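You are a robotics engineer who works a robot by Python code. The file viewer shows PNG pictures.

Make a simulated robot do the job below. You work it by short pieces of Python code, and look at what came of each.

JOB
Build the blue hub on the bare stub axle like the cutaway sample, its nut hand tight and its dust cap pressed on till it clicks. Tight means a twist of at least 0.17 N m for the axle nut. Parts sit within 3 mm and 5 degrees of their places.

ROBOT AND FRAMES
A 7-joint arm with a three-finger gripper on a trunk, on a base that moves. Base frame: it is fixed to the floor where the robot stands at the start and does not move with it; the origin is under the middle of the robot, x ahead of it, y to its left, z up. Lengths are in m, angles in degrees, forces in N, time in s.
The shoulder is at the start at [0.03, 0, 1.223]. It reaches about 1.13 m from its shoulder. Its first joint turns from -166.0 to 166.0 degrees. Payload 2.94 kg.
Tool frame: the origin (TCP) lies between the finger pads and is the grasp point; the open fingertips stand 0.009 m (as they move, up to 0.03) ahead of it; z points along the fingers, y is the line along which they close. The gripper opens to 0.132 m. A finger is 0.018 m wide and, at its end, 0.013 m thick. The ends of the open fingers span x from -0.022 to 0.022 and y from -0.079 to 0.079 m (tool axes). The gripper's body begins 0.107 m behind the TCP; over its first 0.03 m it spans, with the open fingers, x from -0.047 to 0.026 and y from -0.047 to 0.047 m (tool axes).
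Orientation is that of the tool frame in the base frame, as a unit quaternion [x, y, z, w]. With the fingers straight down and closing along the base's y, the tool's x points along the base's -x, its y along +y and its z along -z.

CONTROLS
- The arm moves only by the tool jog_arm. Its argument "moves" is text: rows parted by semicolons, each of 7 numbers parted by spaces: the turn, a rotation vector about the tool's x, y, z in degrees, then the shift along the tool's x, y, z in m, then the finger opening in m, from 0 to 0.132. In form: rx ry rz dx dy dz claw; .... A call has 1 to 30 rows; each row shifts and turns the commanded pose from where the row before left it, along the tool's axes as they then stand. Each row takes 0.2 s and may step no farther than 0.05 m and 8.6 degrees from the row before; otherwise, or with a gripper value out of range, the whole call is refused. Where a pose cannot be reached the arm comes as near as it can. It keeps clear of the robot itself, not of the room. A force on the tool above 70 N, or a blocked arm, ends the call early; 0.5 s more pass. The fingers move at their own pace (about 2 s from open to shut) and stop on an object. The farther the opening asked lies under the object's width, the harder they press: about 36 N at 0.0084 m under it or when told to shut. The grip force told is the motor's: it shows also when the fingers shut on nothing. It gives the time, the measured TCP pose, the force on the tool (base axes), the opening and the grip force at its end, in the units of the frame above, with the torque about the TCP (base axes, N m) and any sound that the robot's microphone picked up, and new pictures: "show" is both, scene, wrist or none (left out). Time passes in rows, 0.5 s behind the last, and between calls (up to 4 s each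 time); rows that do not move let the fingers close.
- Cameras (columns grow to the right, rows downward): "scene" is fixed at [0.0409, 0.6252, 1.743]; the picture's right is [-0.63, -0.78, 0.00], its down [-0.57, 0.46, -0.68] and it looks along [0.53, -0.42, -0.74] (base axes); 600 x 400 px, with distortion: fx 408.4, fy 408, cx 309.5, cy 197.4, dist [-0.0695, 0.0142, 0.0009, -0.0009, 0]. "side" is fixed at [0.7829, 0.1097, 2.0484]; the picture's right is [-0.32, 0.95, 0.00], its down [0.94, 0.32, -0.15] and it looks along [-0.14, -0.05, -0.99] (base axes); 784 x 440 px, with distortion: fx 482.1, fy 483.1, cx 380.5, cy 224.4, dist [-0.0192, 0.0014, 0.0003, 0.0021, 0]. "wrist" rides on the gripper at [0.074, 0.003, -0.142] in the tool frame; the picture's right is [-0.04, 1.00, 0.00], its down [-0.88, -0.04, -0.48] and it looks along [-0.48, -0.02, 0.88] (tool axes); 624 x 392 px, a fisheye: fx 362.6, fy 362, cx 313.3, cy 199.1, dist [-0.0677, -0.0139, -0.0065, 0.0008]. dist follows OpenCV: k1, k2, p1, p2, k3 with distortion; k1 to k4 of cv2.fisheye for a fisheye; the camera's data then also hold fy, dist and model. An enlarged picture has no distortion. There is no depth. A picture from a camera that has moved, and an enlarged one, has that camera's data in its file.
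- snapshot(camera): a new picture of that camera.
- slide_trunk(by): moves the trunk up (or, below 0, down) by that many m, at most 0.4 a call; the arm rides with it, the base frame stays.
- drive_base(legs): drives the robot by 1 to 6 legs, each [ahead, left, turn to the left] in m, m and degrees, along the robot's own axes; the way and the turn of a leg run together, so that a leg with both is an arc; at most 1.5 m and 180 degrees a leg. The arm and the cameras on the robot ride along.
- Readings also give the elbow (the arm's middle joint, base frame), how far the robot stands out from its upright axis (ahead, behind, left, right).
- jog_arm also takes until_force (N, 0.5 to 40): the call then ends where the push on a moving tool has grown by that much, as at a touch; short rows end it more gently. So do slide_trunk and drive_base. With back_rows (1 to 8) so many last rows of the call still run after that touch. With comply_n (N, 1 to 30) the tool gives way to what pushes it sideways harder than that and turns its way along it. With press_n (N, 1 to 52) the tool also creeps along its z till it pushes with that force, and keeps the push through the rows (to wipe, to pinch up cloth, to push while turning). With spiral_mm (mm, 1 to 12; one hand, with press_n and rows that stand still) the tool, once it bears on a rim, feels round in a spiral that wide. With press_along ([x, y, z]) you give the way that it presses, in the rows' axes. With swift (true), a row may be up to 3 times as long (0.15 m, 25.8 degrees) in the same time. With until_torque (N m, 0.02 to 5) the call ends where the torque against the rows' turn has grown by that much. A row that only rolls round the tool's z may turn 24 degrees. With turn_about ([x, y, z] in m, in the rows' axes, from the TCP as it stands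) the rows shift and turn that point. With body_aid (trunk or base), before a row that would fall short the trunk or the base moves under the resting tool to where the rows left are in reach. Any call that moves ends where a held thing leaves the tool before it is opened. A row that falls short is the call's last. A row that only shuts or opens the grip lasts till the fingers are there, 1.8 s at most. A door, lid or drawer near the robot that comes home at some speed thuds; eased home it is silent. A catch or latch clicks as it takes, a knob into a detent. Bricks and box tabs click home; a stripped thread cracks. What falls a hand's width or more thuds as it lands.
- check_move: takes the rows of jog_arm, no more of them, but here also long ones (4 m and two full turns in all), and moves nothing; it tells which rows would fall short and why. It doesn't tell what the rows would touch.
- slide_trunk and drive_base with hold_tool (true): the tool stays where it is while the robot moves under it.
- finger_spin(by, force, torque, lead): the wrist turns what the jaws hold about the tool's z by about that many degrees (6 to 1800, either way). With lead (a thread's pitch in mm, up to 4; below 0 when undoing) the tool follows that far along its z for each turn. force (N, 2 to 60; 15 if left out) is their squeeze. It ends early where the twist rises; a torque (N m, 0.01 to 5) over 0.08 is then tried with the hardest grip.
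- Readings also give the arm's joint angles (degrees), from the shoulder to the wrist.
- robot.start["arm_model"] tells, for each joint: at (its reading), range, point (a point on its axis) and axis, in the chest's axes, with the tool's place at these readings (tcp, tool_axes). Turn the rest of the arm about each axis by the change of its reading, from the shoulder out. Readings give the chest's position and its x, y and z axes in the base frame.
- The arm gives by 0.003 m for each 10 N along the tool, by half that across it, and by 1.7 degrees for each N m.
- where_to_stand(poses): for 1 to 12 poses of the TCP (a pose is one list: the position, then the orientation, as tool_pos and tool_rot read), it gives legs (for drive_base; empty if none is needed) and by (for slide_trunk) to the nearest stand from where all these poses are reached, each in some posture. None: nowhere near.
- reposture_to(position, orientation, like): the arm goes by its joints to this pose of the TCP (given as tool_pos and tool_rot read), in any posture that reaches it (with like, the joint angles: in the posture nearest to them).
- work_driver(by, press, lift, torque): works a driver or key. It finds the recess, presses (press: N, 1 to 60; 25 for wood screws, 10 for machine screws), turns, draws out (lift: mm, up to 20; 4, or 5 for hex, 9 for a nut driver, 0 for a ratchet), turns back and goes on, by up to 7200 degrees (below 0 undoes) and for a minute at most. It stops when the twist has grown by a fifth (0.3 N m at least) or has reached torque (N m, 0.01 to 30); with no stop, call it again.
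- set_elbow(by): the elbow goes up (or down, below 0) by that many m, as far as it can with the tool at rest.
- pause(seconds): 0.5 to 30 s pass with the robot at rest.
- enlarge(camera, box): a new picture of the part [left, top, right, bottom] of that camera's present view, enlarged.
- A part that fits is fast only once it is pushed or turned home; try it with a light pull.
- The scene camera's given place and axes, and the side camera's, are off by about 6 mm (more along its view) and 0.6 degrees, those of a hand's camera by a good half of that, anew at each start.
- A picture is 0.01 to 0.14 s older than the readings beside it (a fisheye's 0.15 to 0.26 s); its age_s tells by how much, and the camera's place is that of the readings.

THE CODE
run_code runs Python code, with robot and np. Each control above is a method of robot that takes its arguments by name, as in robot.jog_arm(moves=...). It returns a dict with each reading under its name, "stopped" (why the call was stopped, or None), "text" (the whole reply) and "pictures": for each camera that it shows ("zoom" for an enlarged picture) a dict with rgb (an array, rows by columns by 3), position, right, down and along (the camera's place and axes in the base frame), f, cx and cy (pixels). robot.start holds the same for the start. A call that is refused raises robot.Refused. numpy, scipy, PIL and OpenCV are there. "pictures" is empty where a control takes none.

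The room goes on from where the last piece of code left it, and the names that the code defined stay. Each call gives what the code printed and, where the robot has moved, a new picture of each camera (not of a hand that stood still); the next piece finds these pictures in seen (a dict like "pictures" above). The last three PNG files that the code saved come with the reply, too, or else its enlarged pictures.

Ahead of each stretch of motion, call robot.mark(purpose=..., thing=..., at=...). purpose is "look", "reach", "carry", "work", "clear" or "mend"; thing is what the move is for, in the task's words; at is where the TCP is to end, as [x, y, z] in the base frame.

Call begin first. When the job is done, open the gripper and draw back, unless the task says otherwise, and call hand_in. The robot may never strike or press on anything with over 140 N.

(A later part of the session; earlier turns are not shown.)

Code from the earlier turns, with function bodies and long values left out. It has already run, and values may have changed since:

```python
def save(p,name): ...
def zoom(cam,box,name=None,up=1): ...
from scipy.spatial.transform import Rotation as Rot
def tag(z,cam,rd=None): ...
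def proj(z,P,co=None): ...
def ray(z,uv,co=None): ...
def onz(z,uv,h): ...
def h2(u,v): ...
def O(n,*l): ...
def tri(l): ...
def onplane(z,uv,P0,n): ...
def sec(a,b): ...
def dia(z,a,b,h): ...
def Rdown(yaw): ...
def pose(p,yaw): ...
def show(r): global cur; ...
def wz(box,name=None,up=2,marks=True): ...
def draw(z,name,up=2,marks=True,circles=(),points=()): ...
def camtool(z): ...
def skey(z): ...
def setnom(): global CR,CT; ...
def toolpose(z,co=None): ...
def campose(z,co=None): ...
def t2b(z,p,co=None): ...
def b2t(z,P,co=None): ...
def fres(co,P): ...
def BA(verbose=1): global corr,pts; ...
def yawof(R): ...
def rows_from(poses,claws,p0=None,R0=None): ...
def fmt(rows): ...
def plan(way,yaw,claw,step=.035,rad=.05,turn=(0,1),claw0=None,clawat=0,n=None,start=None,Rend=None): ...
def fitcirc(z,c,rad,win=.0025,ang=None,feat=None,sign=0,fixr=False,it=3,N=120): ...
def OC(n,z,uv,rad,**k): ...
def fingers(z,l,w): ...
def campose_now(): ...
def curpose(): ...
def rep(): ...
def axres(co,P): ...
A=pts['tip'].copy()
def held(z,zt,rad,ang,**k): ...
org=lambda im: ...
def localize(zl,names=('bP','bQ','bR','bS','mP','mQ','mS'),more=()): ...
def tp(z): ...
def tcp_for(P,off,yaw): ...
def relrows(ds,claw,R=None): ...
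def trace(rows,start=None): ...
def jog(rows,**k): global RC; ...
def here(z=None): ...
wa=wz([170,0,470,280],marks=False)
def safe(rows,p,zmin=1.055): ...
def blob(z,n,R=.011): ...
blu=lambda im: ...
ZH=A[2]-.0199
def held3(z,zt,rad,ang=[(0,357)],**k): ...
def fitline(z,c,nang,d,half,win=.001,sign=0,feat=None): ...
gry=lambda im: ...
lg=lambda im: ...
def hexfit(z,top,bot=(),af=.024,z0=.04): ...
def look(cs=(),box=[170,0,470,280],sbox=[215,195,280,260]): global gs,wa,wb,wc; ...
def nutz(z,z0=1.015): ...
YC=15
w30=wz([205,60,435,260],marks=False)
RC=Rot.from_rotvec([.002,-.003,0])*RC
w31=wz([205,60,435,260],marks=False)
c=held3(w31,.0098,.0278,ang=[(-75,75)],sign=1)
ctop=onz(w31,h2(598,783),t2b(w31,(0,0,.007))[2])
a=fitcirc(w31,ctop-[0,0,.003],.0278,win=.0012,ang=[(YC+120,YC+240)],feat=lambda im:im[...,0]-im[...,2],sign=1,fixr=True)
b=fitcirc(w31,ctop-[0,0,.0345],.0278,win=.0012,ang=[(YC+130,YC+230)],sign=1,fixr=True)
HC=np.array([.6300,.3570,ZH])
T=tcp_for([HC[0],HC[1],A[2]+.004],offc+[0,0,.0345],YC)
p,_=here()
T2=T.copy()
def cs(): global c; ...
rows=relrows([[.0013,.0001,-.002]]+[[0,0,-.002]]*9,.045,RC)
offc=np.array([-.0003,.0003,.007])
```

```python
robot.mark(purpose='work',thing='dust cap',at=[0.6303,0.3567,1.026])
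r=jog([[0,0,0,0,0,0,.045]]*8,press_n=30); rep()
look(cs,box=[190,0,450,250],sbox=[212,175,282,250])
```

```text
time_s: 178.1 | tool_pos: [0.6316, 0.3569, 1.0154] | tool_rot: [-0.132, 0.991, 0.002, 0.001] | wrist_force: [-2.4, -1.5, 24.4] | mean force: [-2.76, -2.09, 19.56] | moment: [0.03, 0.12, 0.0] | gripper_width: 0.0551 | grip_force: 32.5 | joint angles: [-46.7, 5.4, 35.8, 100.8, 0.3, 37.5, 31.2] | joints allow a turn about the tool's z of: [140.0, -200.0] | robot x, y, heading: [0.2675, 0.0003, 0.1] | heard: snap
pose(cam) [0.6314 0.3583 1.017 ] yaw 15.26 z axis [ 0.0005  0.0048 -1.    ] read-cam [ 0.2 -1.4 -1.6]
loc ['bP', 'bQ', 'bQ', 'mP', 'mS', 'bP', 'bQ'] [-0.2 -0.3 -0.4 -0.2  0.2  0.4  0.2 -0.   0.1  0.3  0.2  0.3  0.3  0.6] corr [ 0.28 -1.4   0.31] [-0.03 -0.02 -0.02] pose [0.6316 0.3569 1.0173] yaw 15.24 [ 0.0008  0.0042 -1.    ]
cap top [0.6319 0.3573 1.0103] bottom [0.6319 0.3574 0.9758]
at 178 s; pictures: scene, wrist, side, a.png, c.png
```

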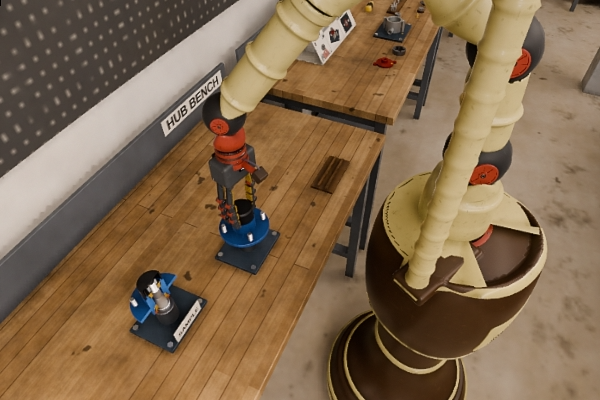

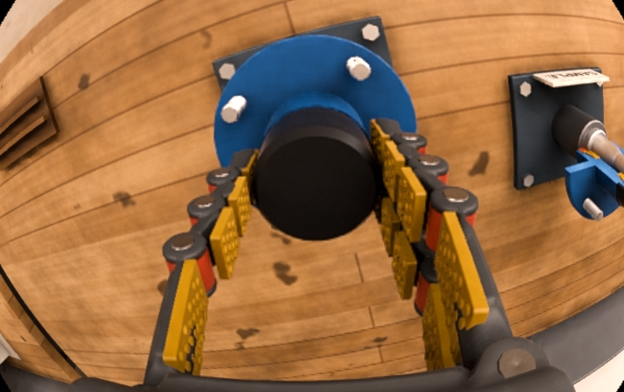

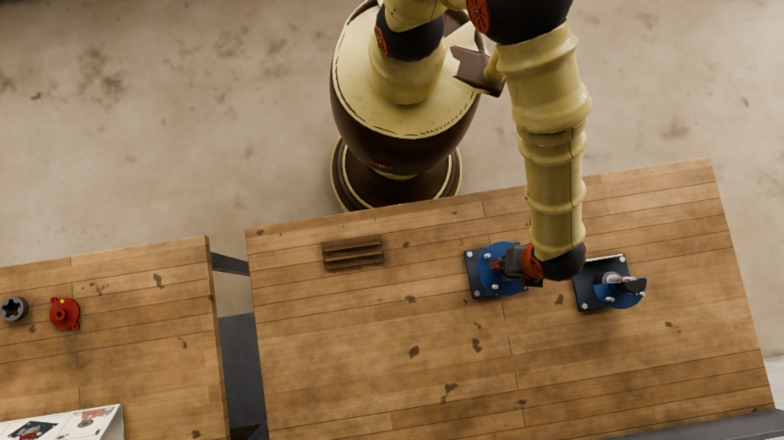

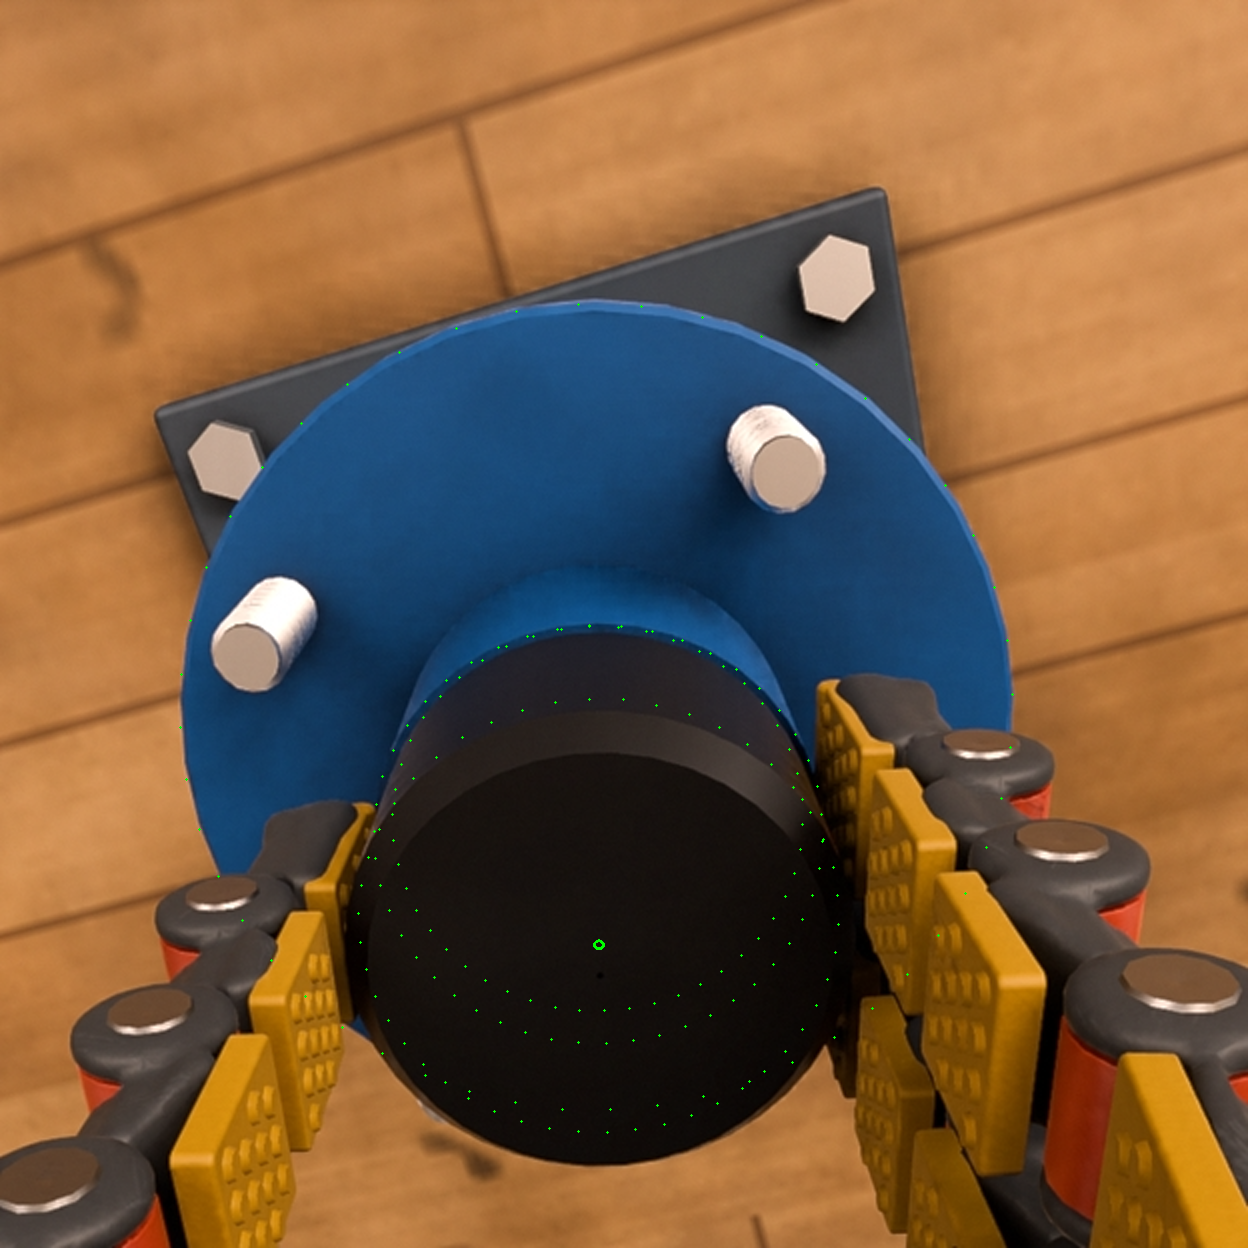

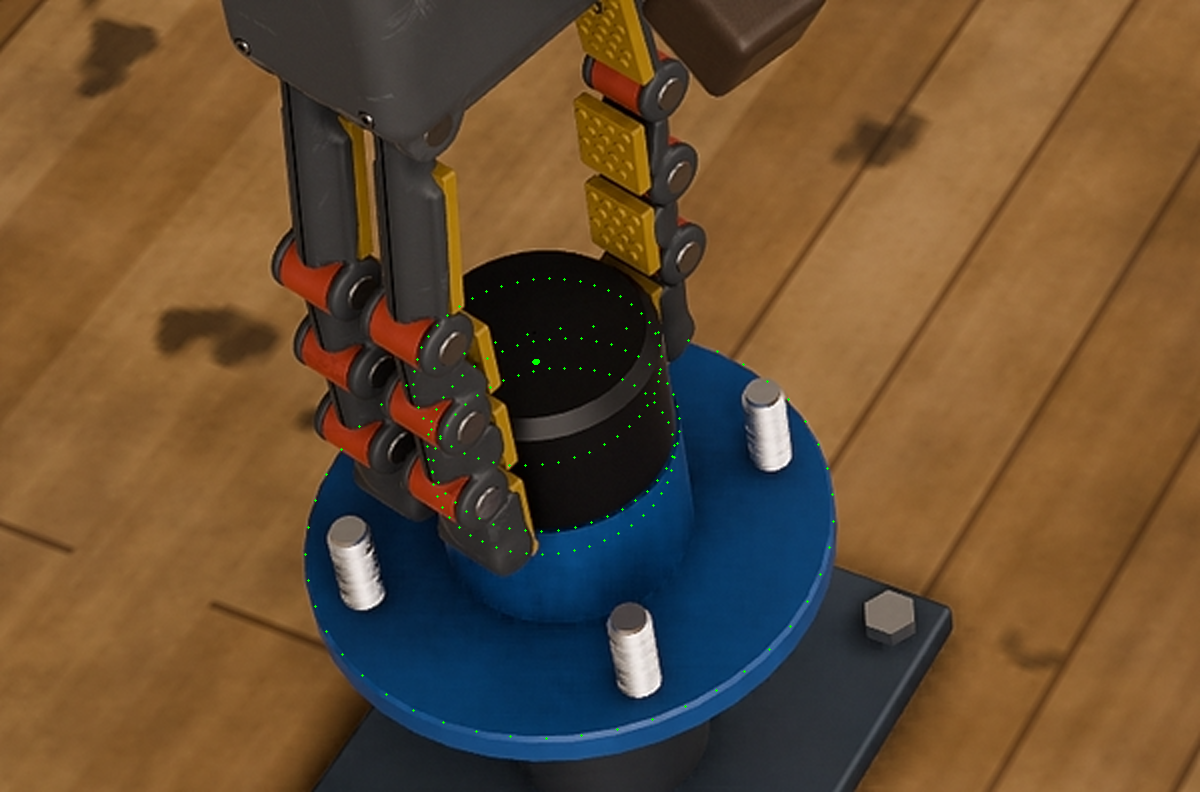

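```python
r=jog([[0,0,0,0,0,-.0035,.045]]*2+[[0,0,0,0,0,0,.045]]*2)
fz=r.get('mean force',r['wrist_force'])[2]
dz=float(np.clip((fz+4)*.0003,0,.003)); print(fz,dz)
if dz>.0003: r=jog([[0,0,0,0,0,-dz,.045]]+[[0,0,0,0,0,0,.045]]*2)
rep()
look([(HC-[0,0,.0075],.0287),(HC+[0,0,.0235],.0278)],box=[190,0,450,250],sbox=[212,175,282,250])
```

```text
time_s: 179.0 | tool_pos: [0.6317, 0.357, 1.0153] | tool_rot: [-0.131, 0.991, 0.002, 0.0] | wrist_force: [-2.7, -0.5, 9.8] | mean force: [-2.26, -1.62, 10.96] | moment: [0.12, 0.04, 0.0] | gripper_width: 0.0551 | grip_force: 32.5 | joint angles: [-46.6, 5.2, 35.8, 101.0, 0.4, 37.6, 31.1] | joints allow a turn about the tool's z of: [140.0, -200.0] | robot x, y, heading: [0.2675, 0.0003, 0.1]
10.96 0.003
time_s: 179.7 | tool_pos: [0.6316, 0.357, 1.0153] | tool_rot: [-0.132, 0.991, 0.001, 0.0] | wrist_force: [2.1, -1.9, 2.1] | mean force: [0.74, -1.5, 2.45] | moment: [0.14, 0.0, -0.01] | gripper_width: 0.0551 | grip_force: 31.9 | joint angles: [-46.8, 5.0, 35.9, 101.2, 0.2, 37.5, 31.3] | joints allow a turn about the tool's z of: [140.0, -200.0] | robot x, y, heading: [0.2676, 0.0003, 0.1]
pose(cam) [0.6314 0.3584 1.017 ] yaw 15.25 z axis [-0.0012  0.0031 -1.    ] read-cam [ 0.2 -1.4 -1.7]
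loc ['bP', 'bQ', 'bQ', 'mP', 'mS', 'bP', 'bQ'] [-0.1 -0.3 -0.5 -0.2  0.   0.4  0.1  0.1  0.4  0.5  0.4  0.3  0.3  0.4] corr [ 0.13 -1.07  0.23] [ 0.01 -0.02 -0.02] pose [0.6316 0.3573 1.0172] yaw 15.23 [-0.0009  0.0034 -1.    ]
at 180 s; pictures: scene, wrist, side, a.png, c.png
```

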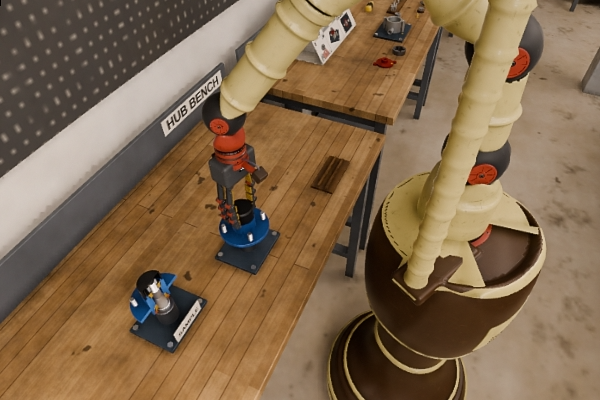

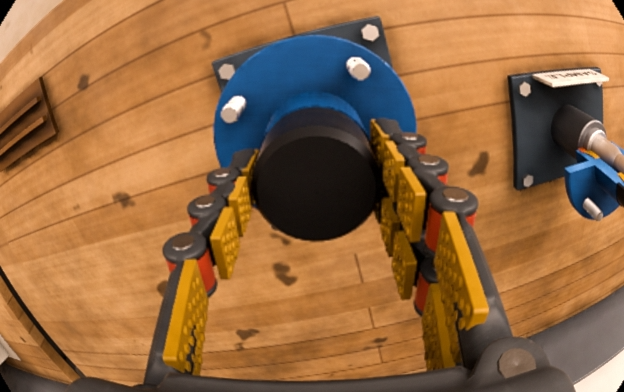

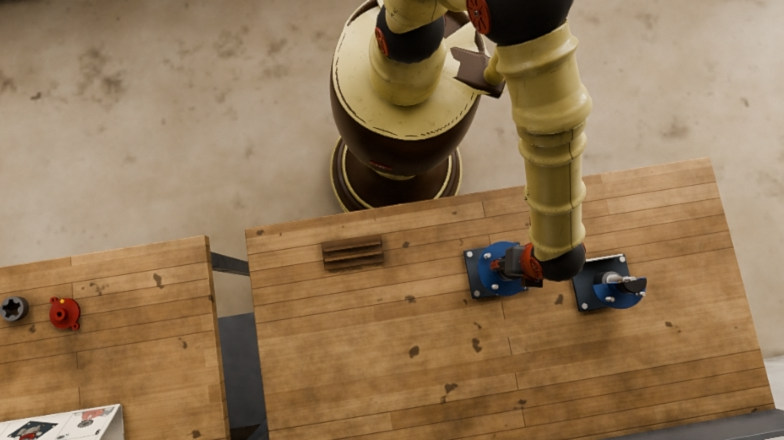

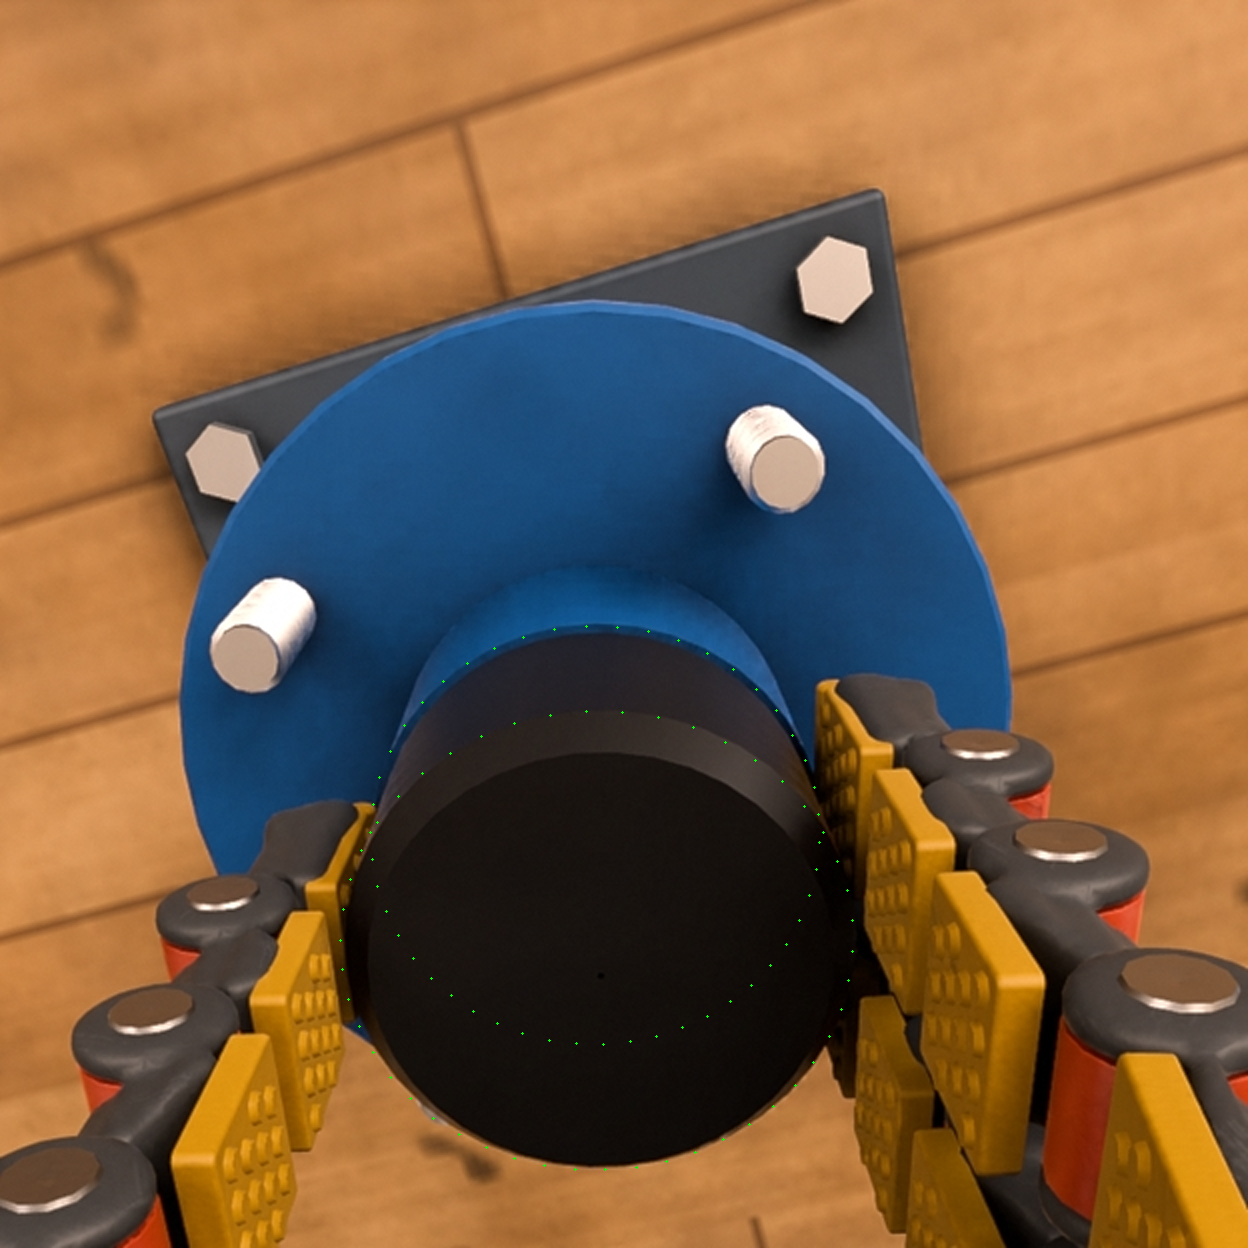

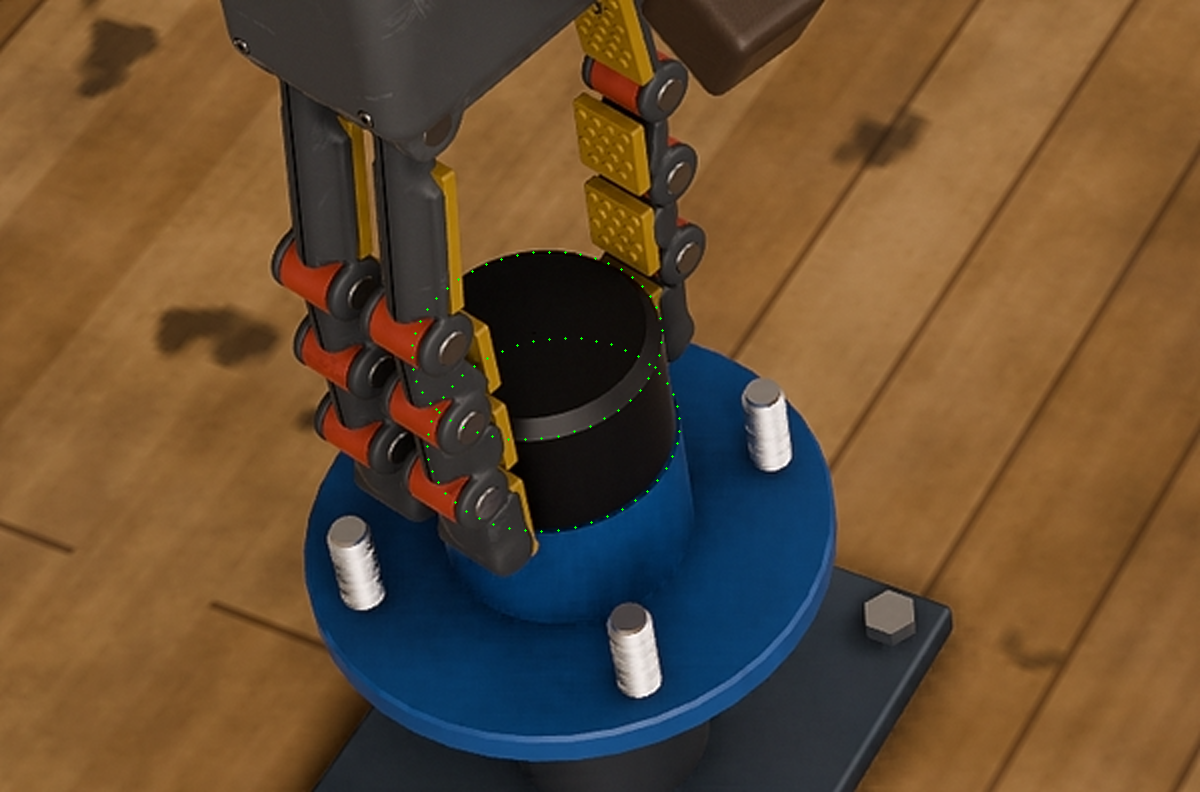

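```python
r=jog([[0,0,0,0,0,-.0024,.045]]+[[0,0,0,0,0,0,.045]]*2); rep()
look([(HC-[0,0,.0075],.0287),(HC+[0,0,.0235],.0278)],box=[190,0,450,250],sbox=[212,175,282,250])
```

```text
time_s: 180.4 | tool_pos: [0.6316, 0.357, 1.0153] | tool_rot: [-0.132, 0.991, 0.002, 0.0] | wrist_force: [1.6, 1.2, -4.7] | mean force: [1.74, 0.62, -3.28] | moment: [0.19, 0.01, 0.01] | gripper_width: 0.0551 | grip_force: 32.0 | joint angles: [-46.7, 4.8, 35.9, 101.4, 0.3, 37.4, 31.2] | joints allow a turn about the tool's z of: [140.0, -200.0] | robot x, y, heading: [0.2676, 0.0003, 0.1]
pose(cam) [0.6314 0.3584 1.017 ] yaw 15.26 z axis [-0.0011  0.0037 -1.    ] read-cam [ 0.2 -1.4 -1.7]
loc ['bP', 'bQ', 'bQ', 'mP', 'mS', 'bP', 'bQ'] [-0.1 -0.3 -0.5 -0.2  0.   0.3  0.   0.1  0.4  0.5  0.5  0.3  0.3  0.3] corr [ 0.15 -1.09  0.21] [ 0.01 -0.02 -0.03] pose [0.6316 0.3573 1.0172] yaw 15.24 [-0.0008  0.0038 -1.    ]
at 180 s; pictures: scene, wrist, side, a.png, c.png
```

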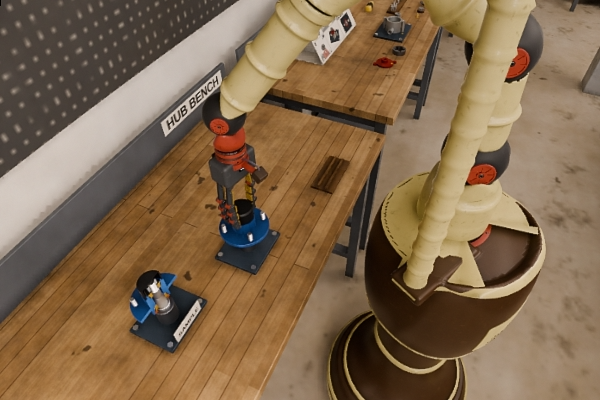

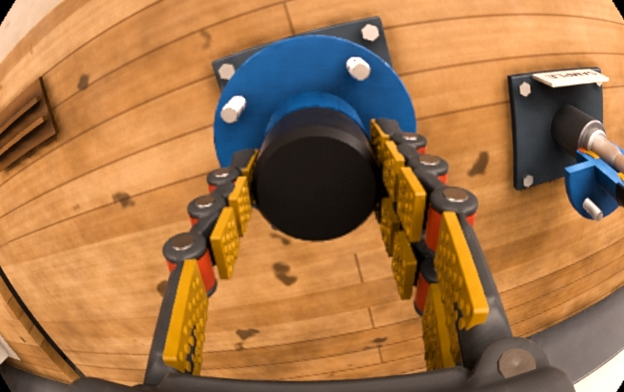

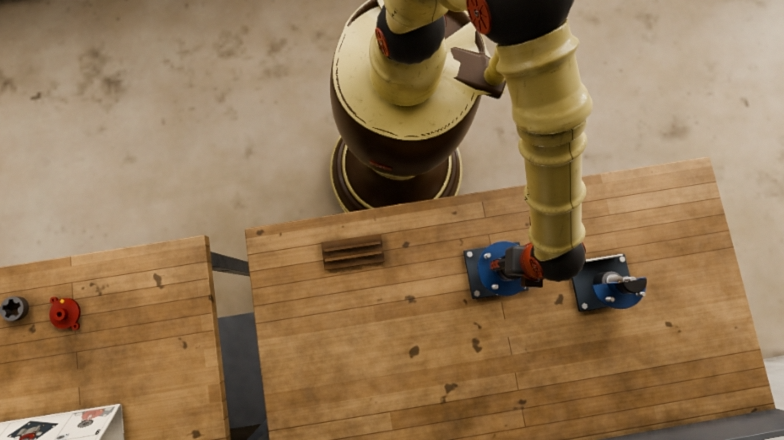

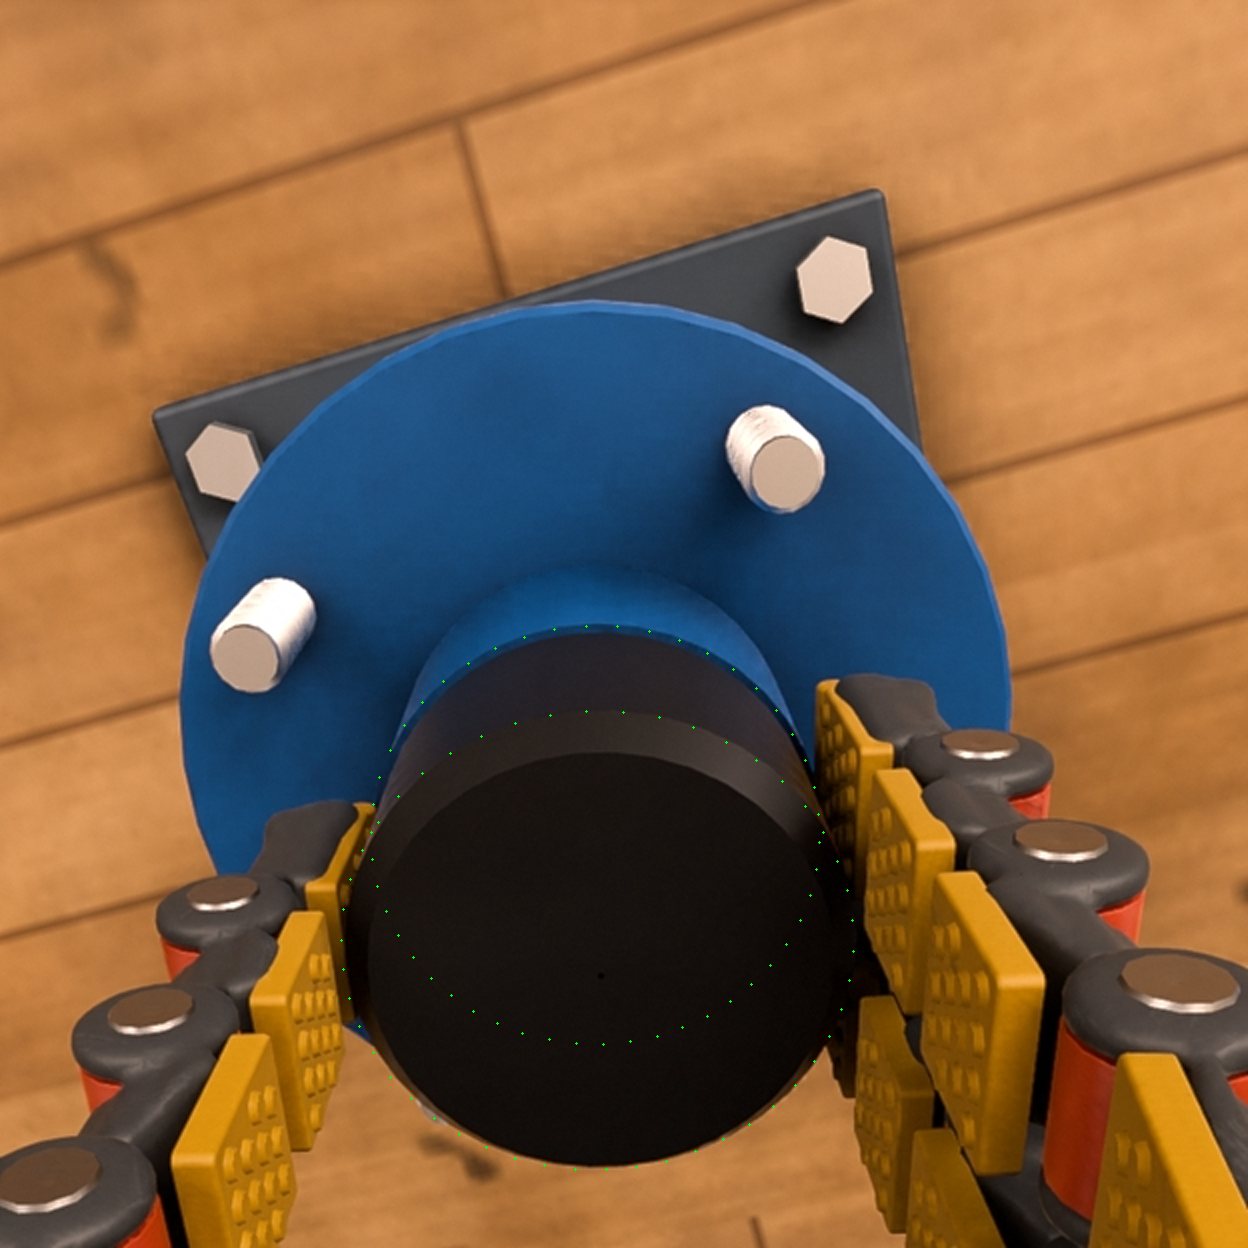

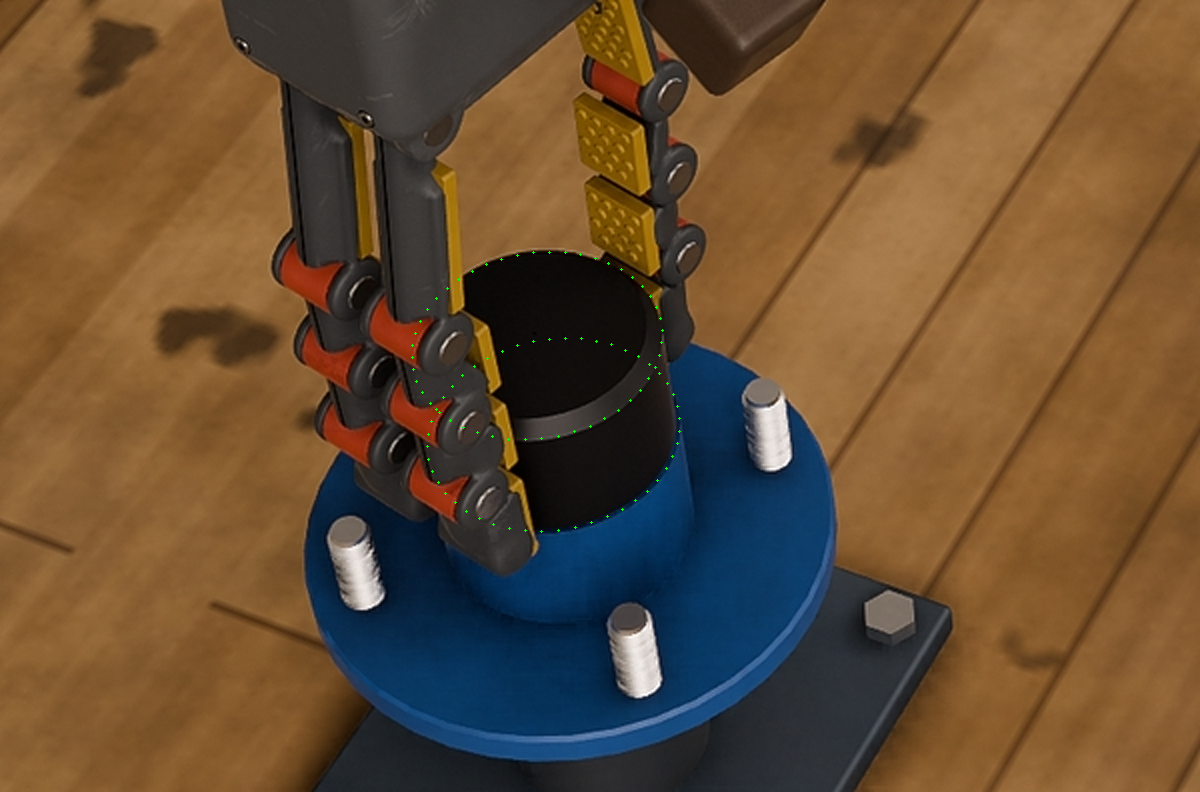

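```python
p,_=here(wa); E=[p[0]-.02,p[1]-.06,1.19]
robot.mark(purpose='clear',thing='dust cap',at=[float(a) for a in E])
rows=[[0,0,0,0,0,0,.08]]+plan([[p[0],p[1],1.12],E],YC,.10,step=.035,rad=.035,start=(p,RC))
r=jog(rows)
gs=tag(zoom('scene',[210,185,285,275]),'scene'); gt=tag(zoom('side',[460,235,540,305]),'side')
draw(gs,'a.png',marks=False); draw(gt,'b.png',marks=False)
print(fitcirc(gs,HC+[0,0,.0235],.0278,win=.0012,ang=[(-90,50)],sign=1,fixr=True))
```

```text
time_s: 184.1 | tool_pos: [0.6097, 0.2956, 1.1892] | tool_rot: [-0.132, 0.991, 0.004, 0.0] | wrist_force: [-0.6, -0.3, 0.1] | moment: [-0.02, 0.03, -0.01] | gripper_width: 0.1 | grip_force: 0.0 | joint angles: [-43.0, -11.1, 26.5, 107.1, 0.4, 57.1, 27.6] | joints allow a turn about the tool's z of: [140.0, -200.0] | robot x, y, heading: [0.2675, 0.0003, 0.1]
(array([0.6303, 0.3571, 1.0179]), 0.0278, np.float64(0.00023237048832040752))
at 184 s; pictures: scene, wrist, side, a.png, b.png
```

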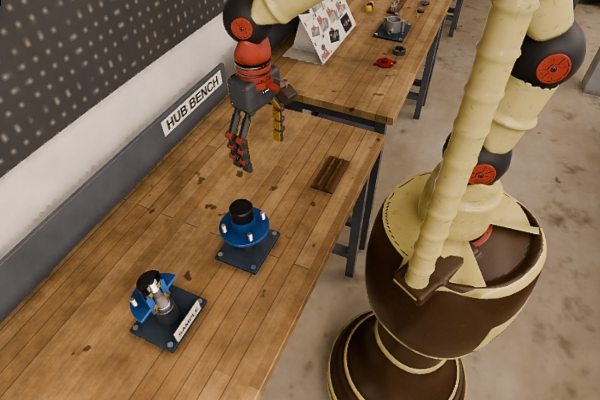

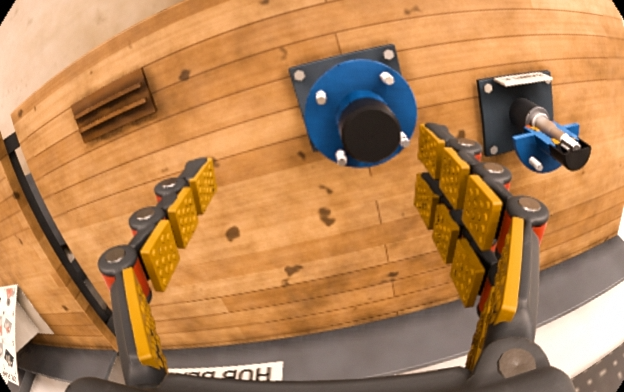

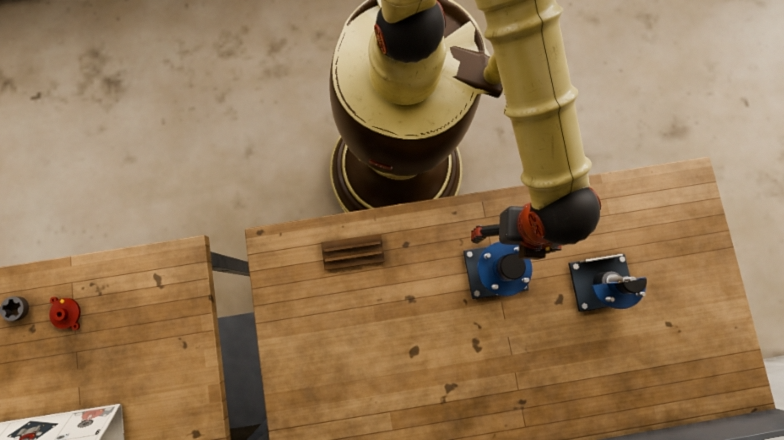

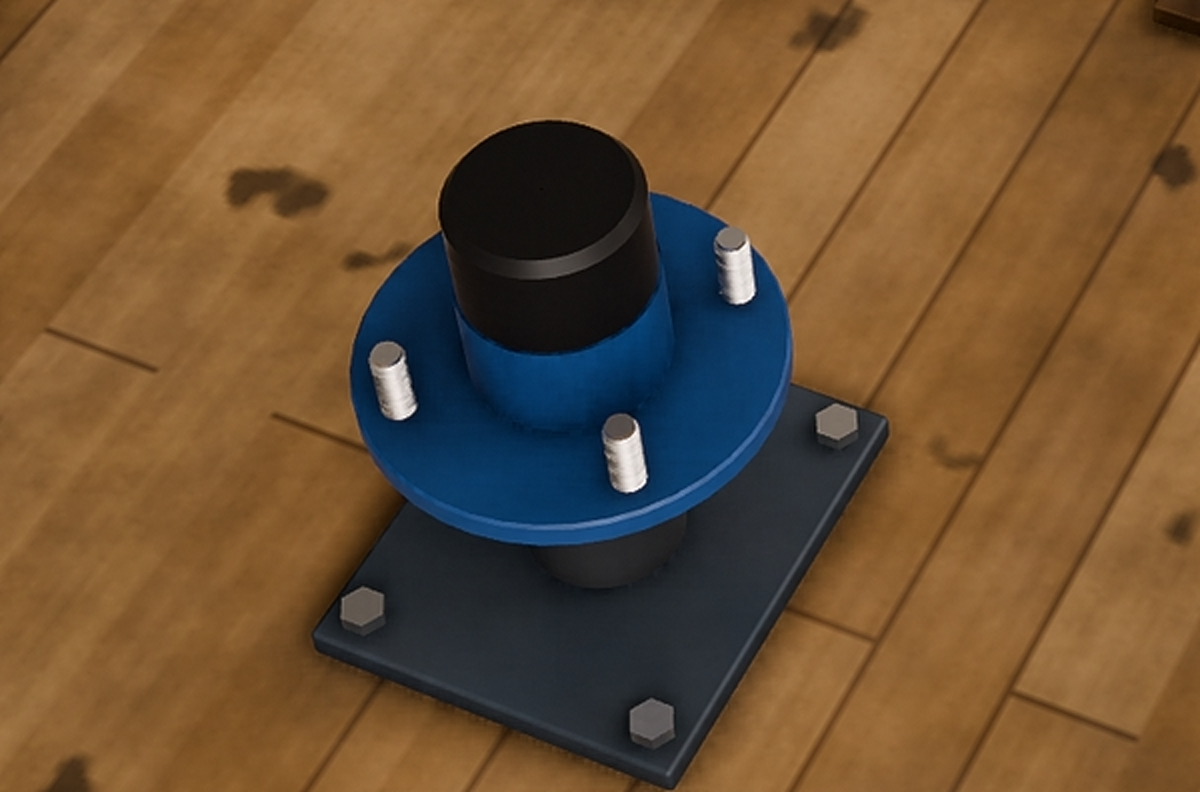

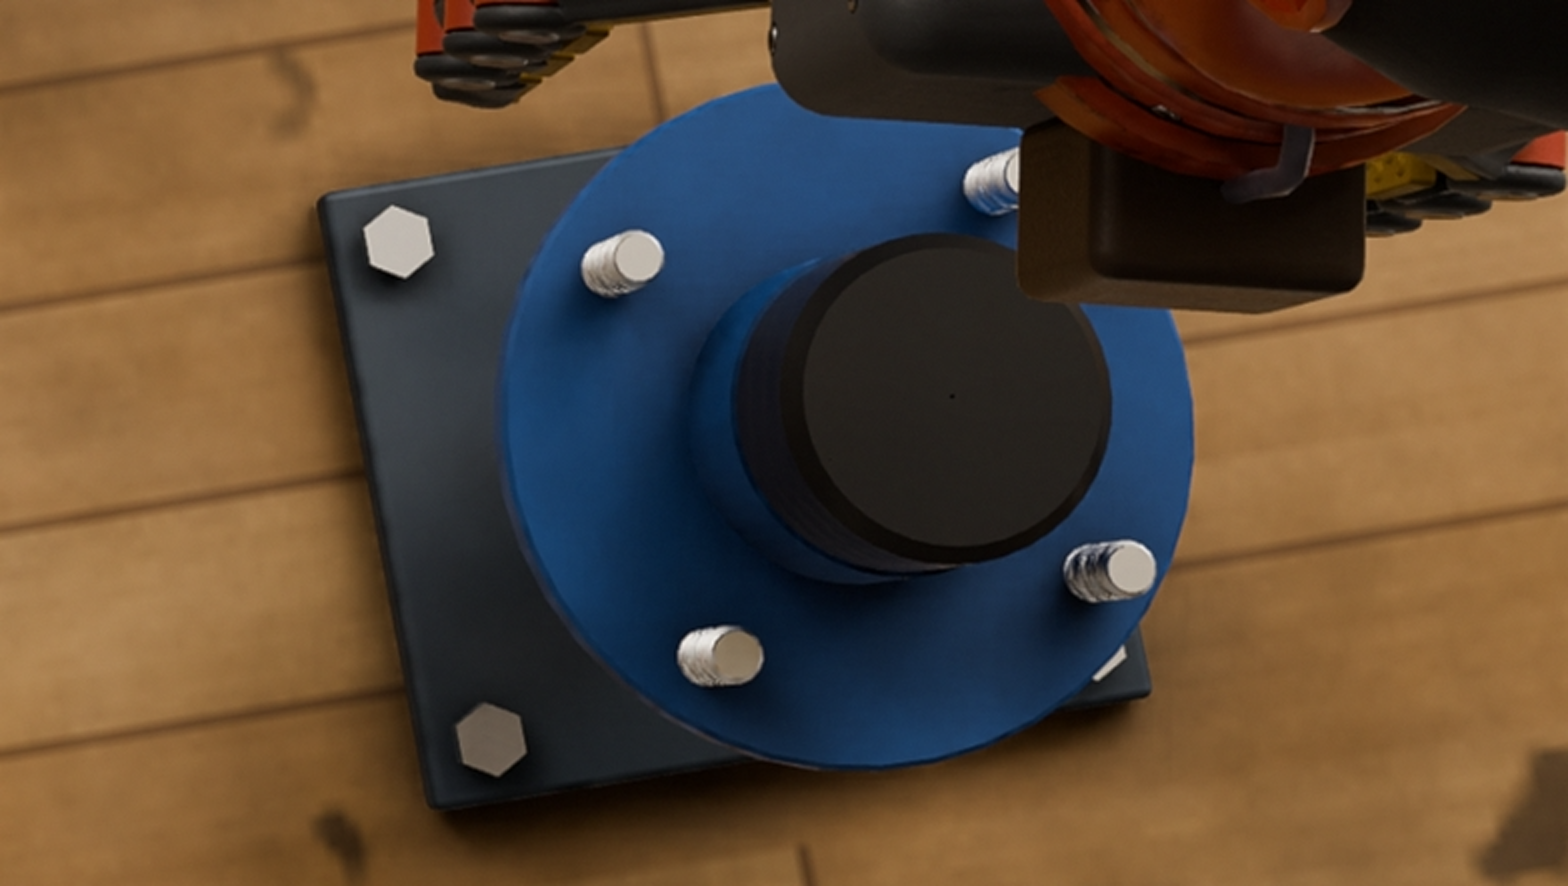

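Request:
hand_in()

```text
Handed in.
```

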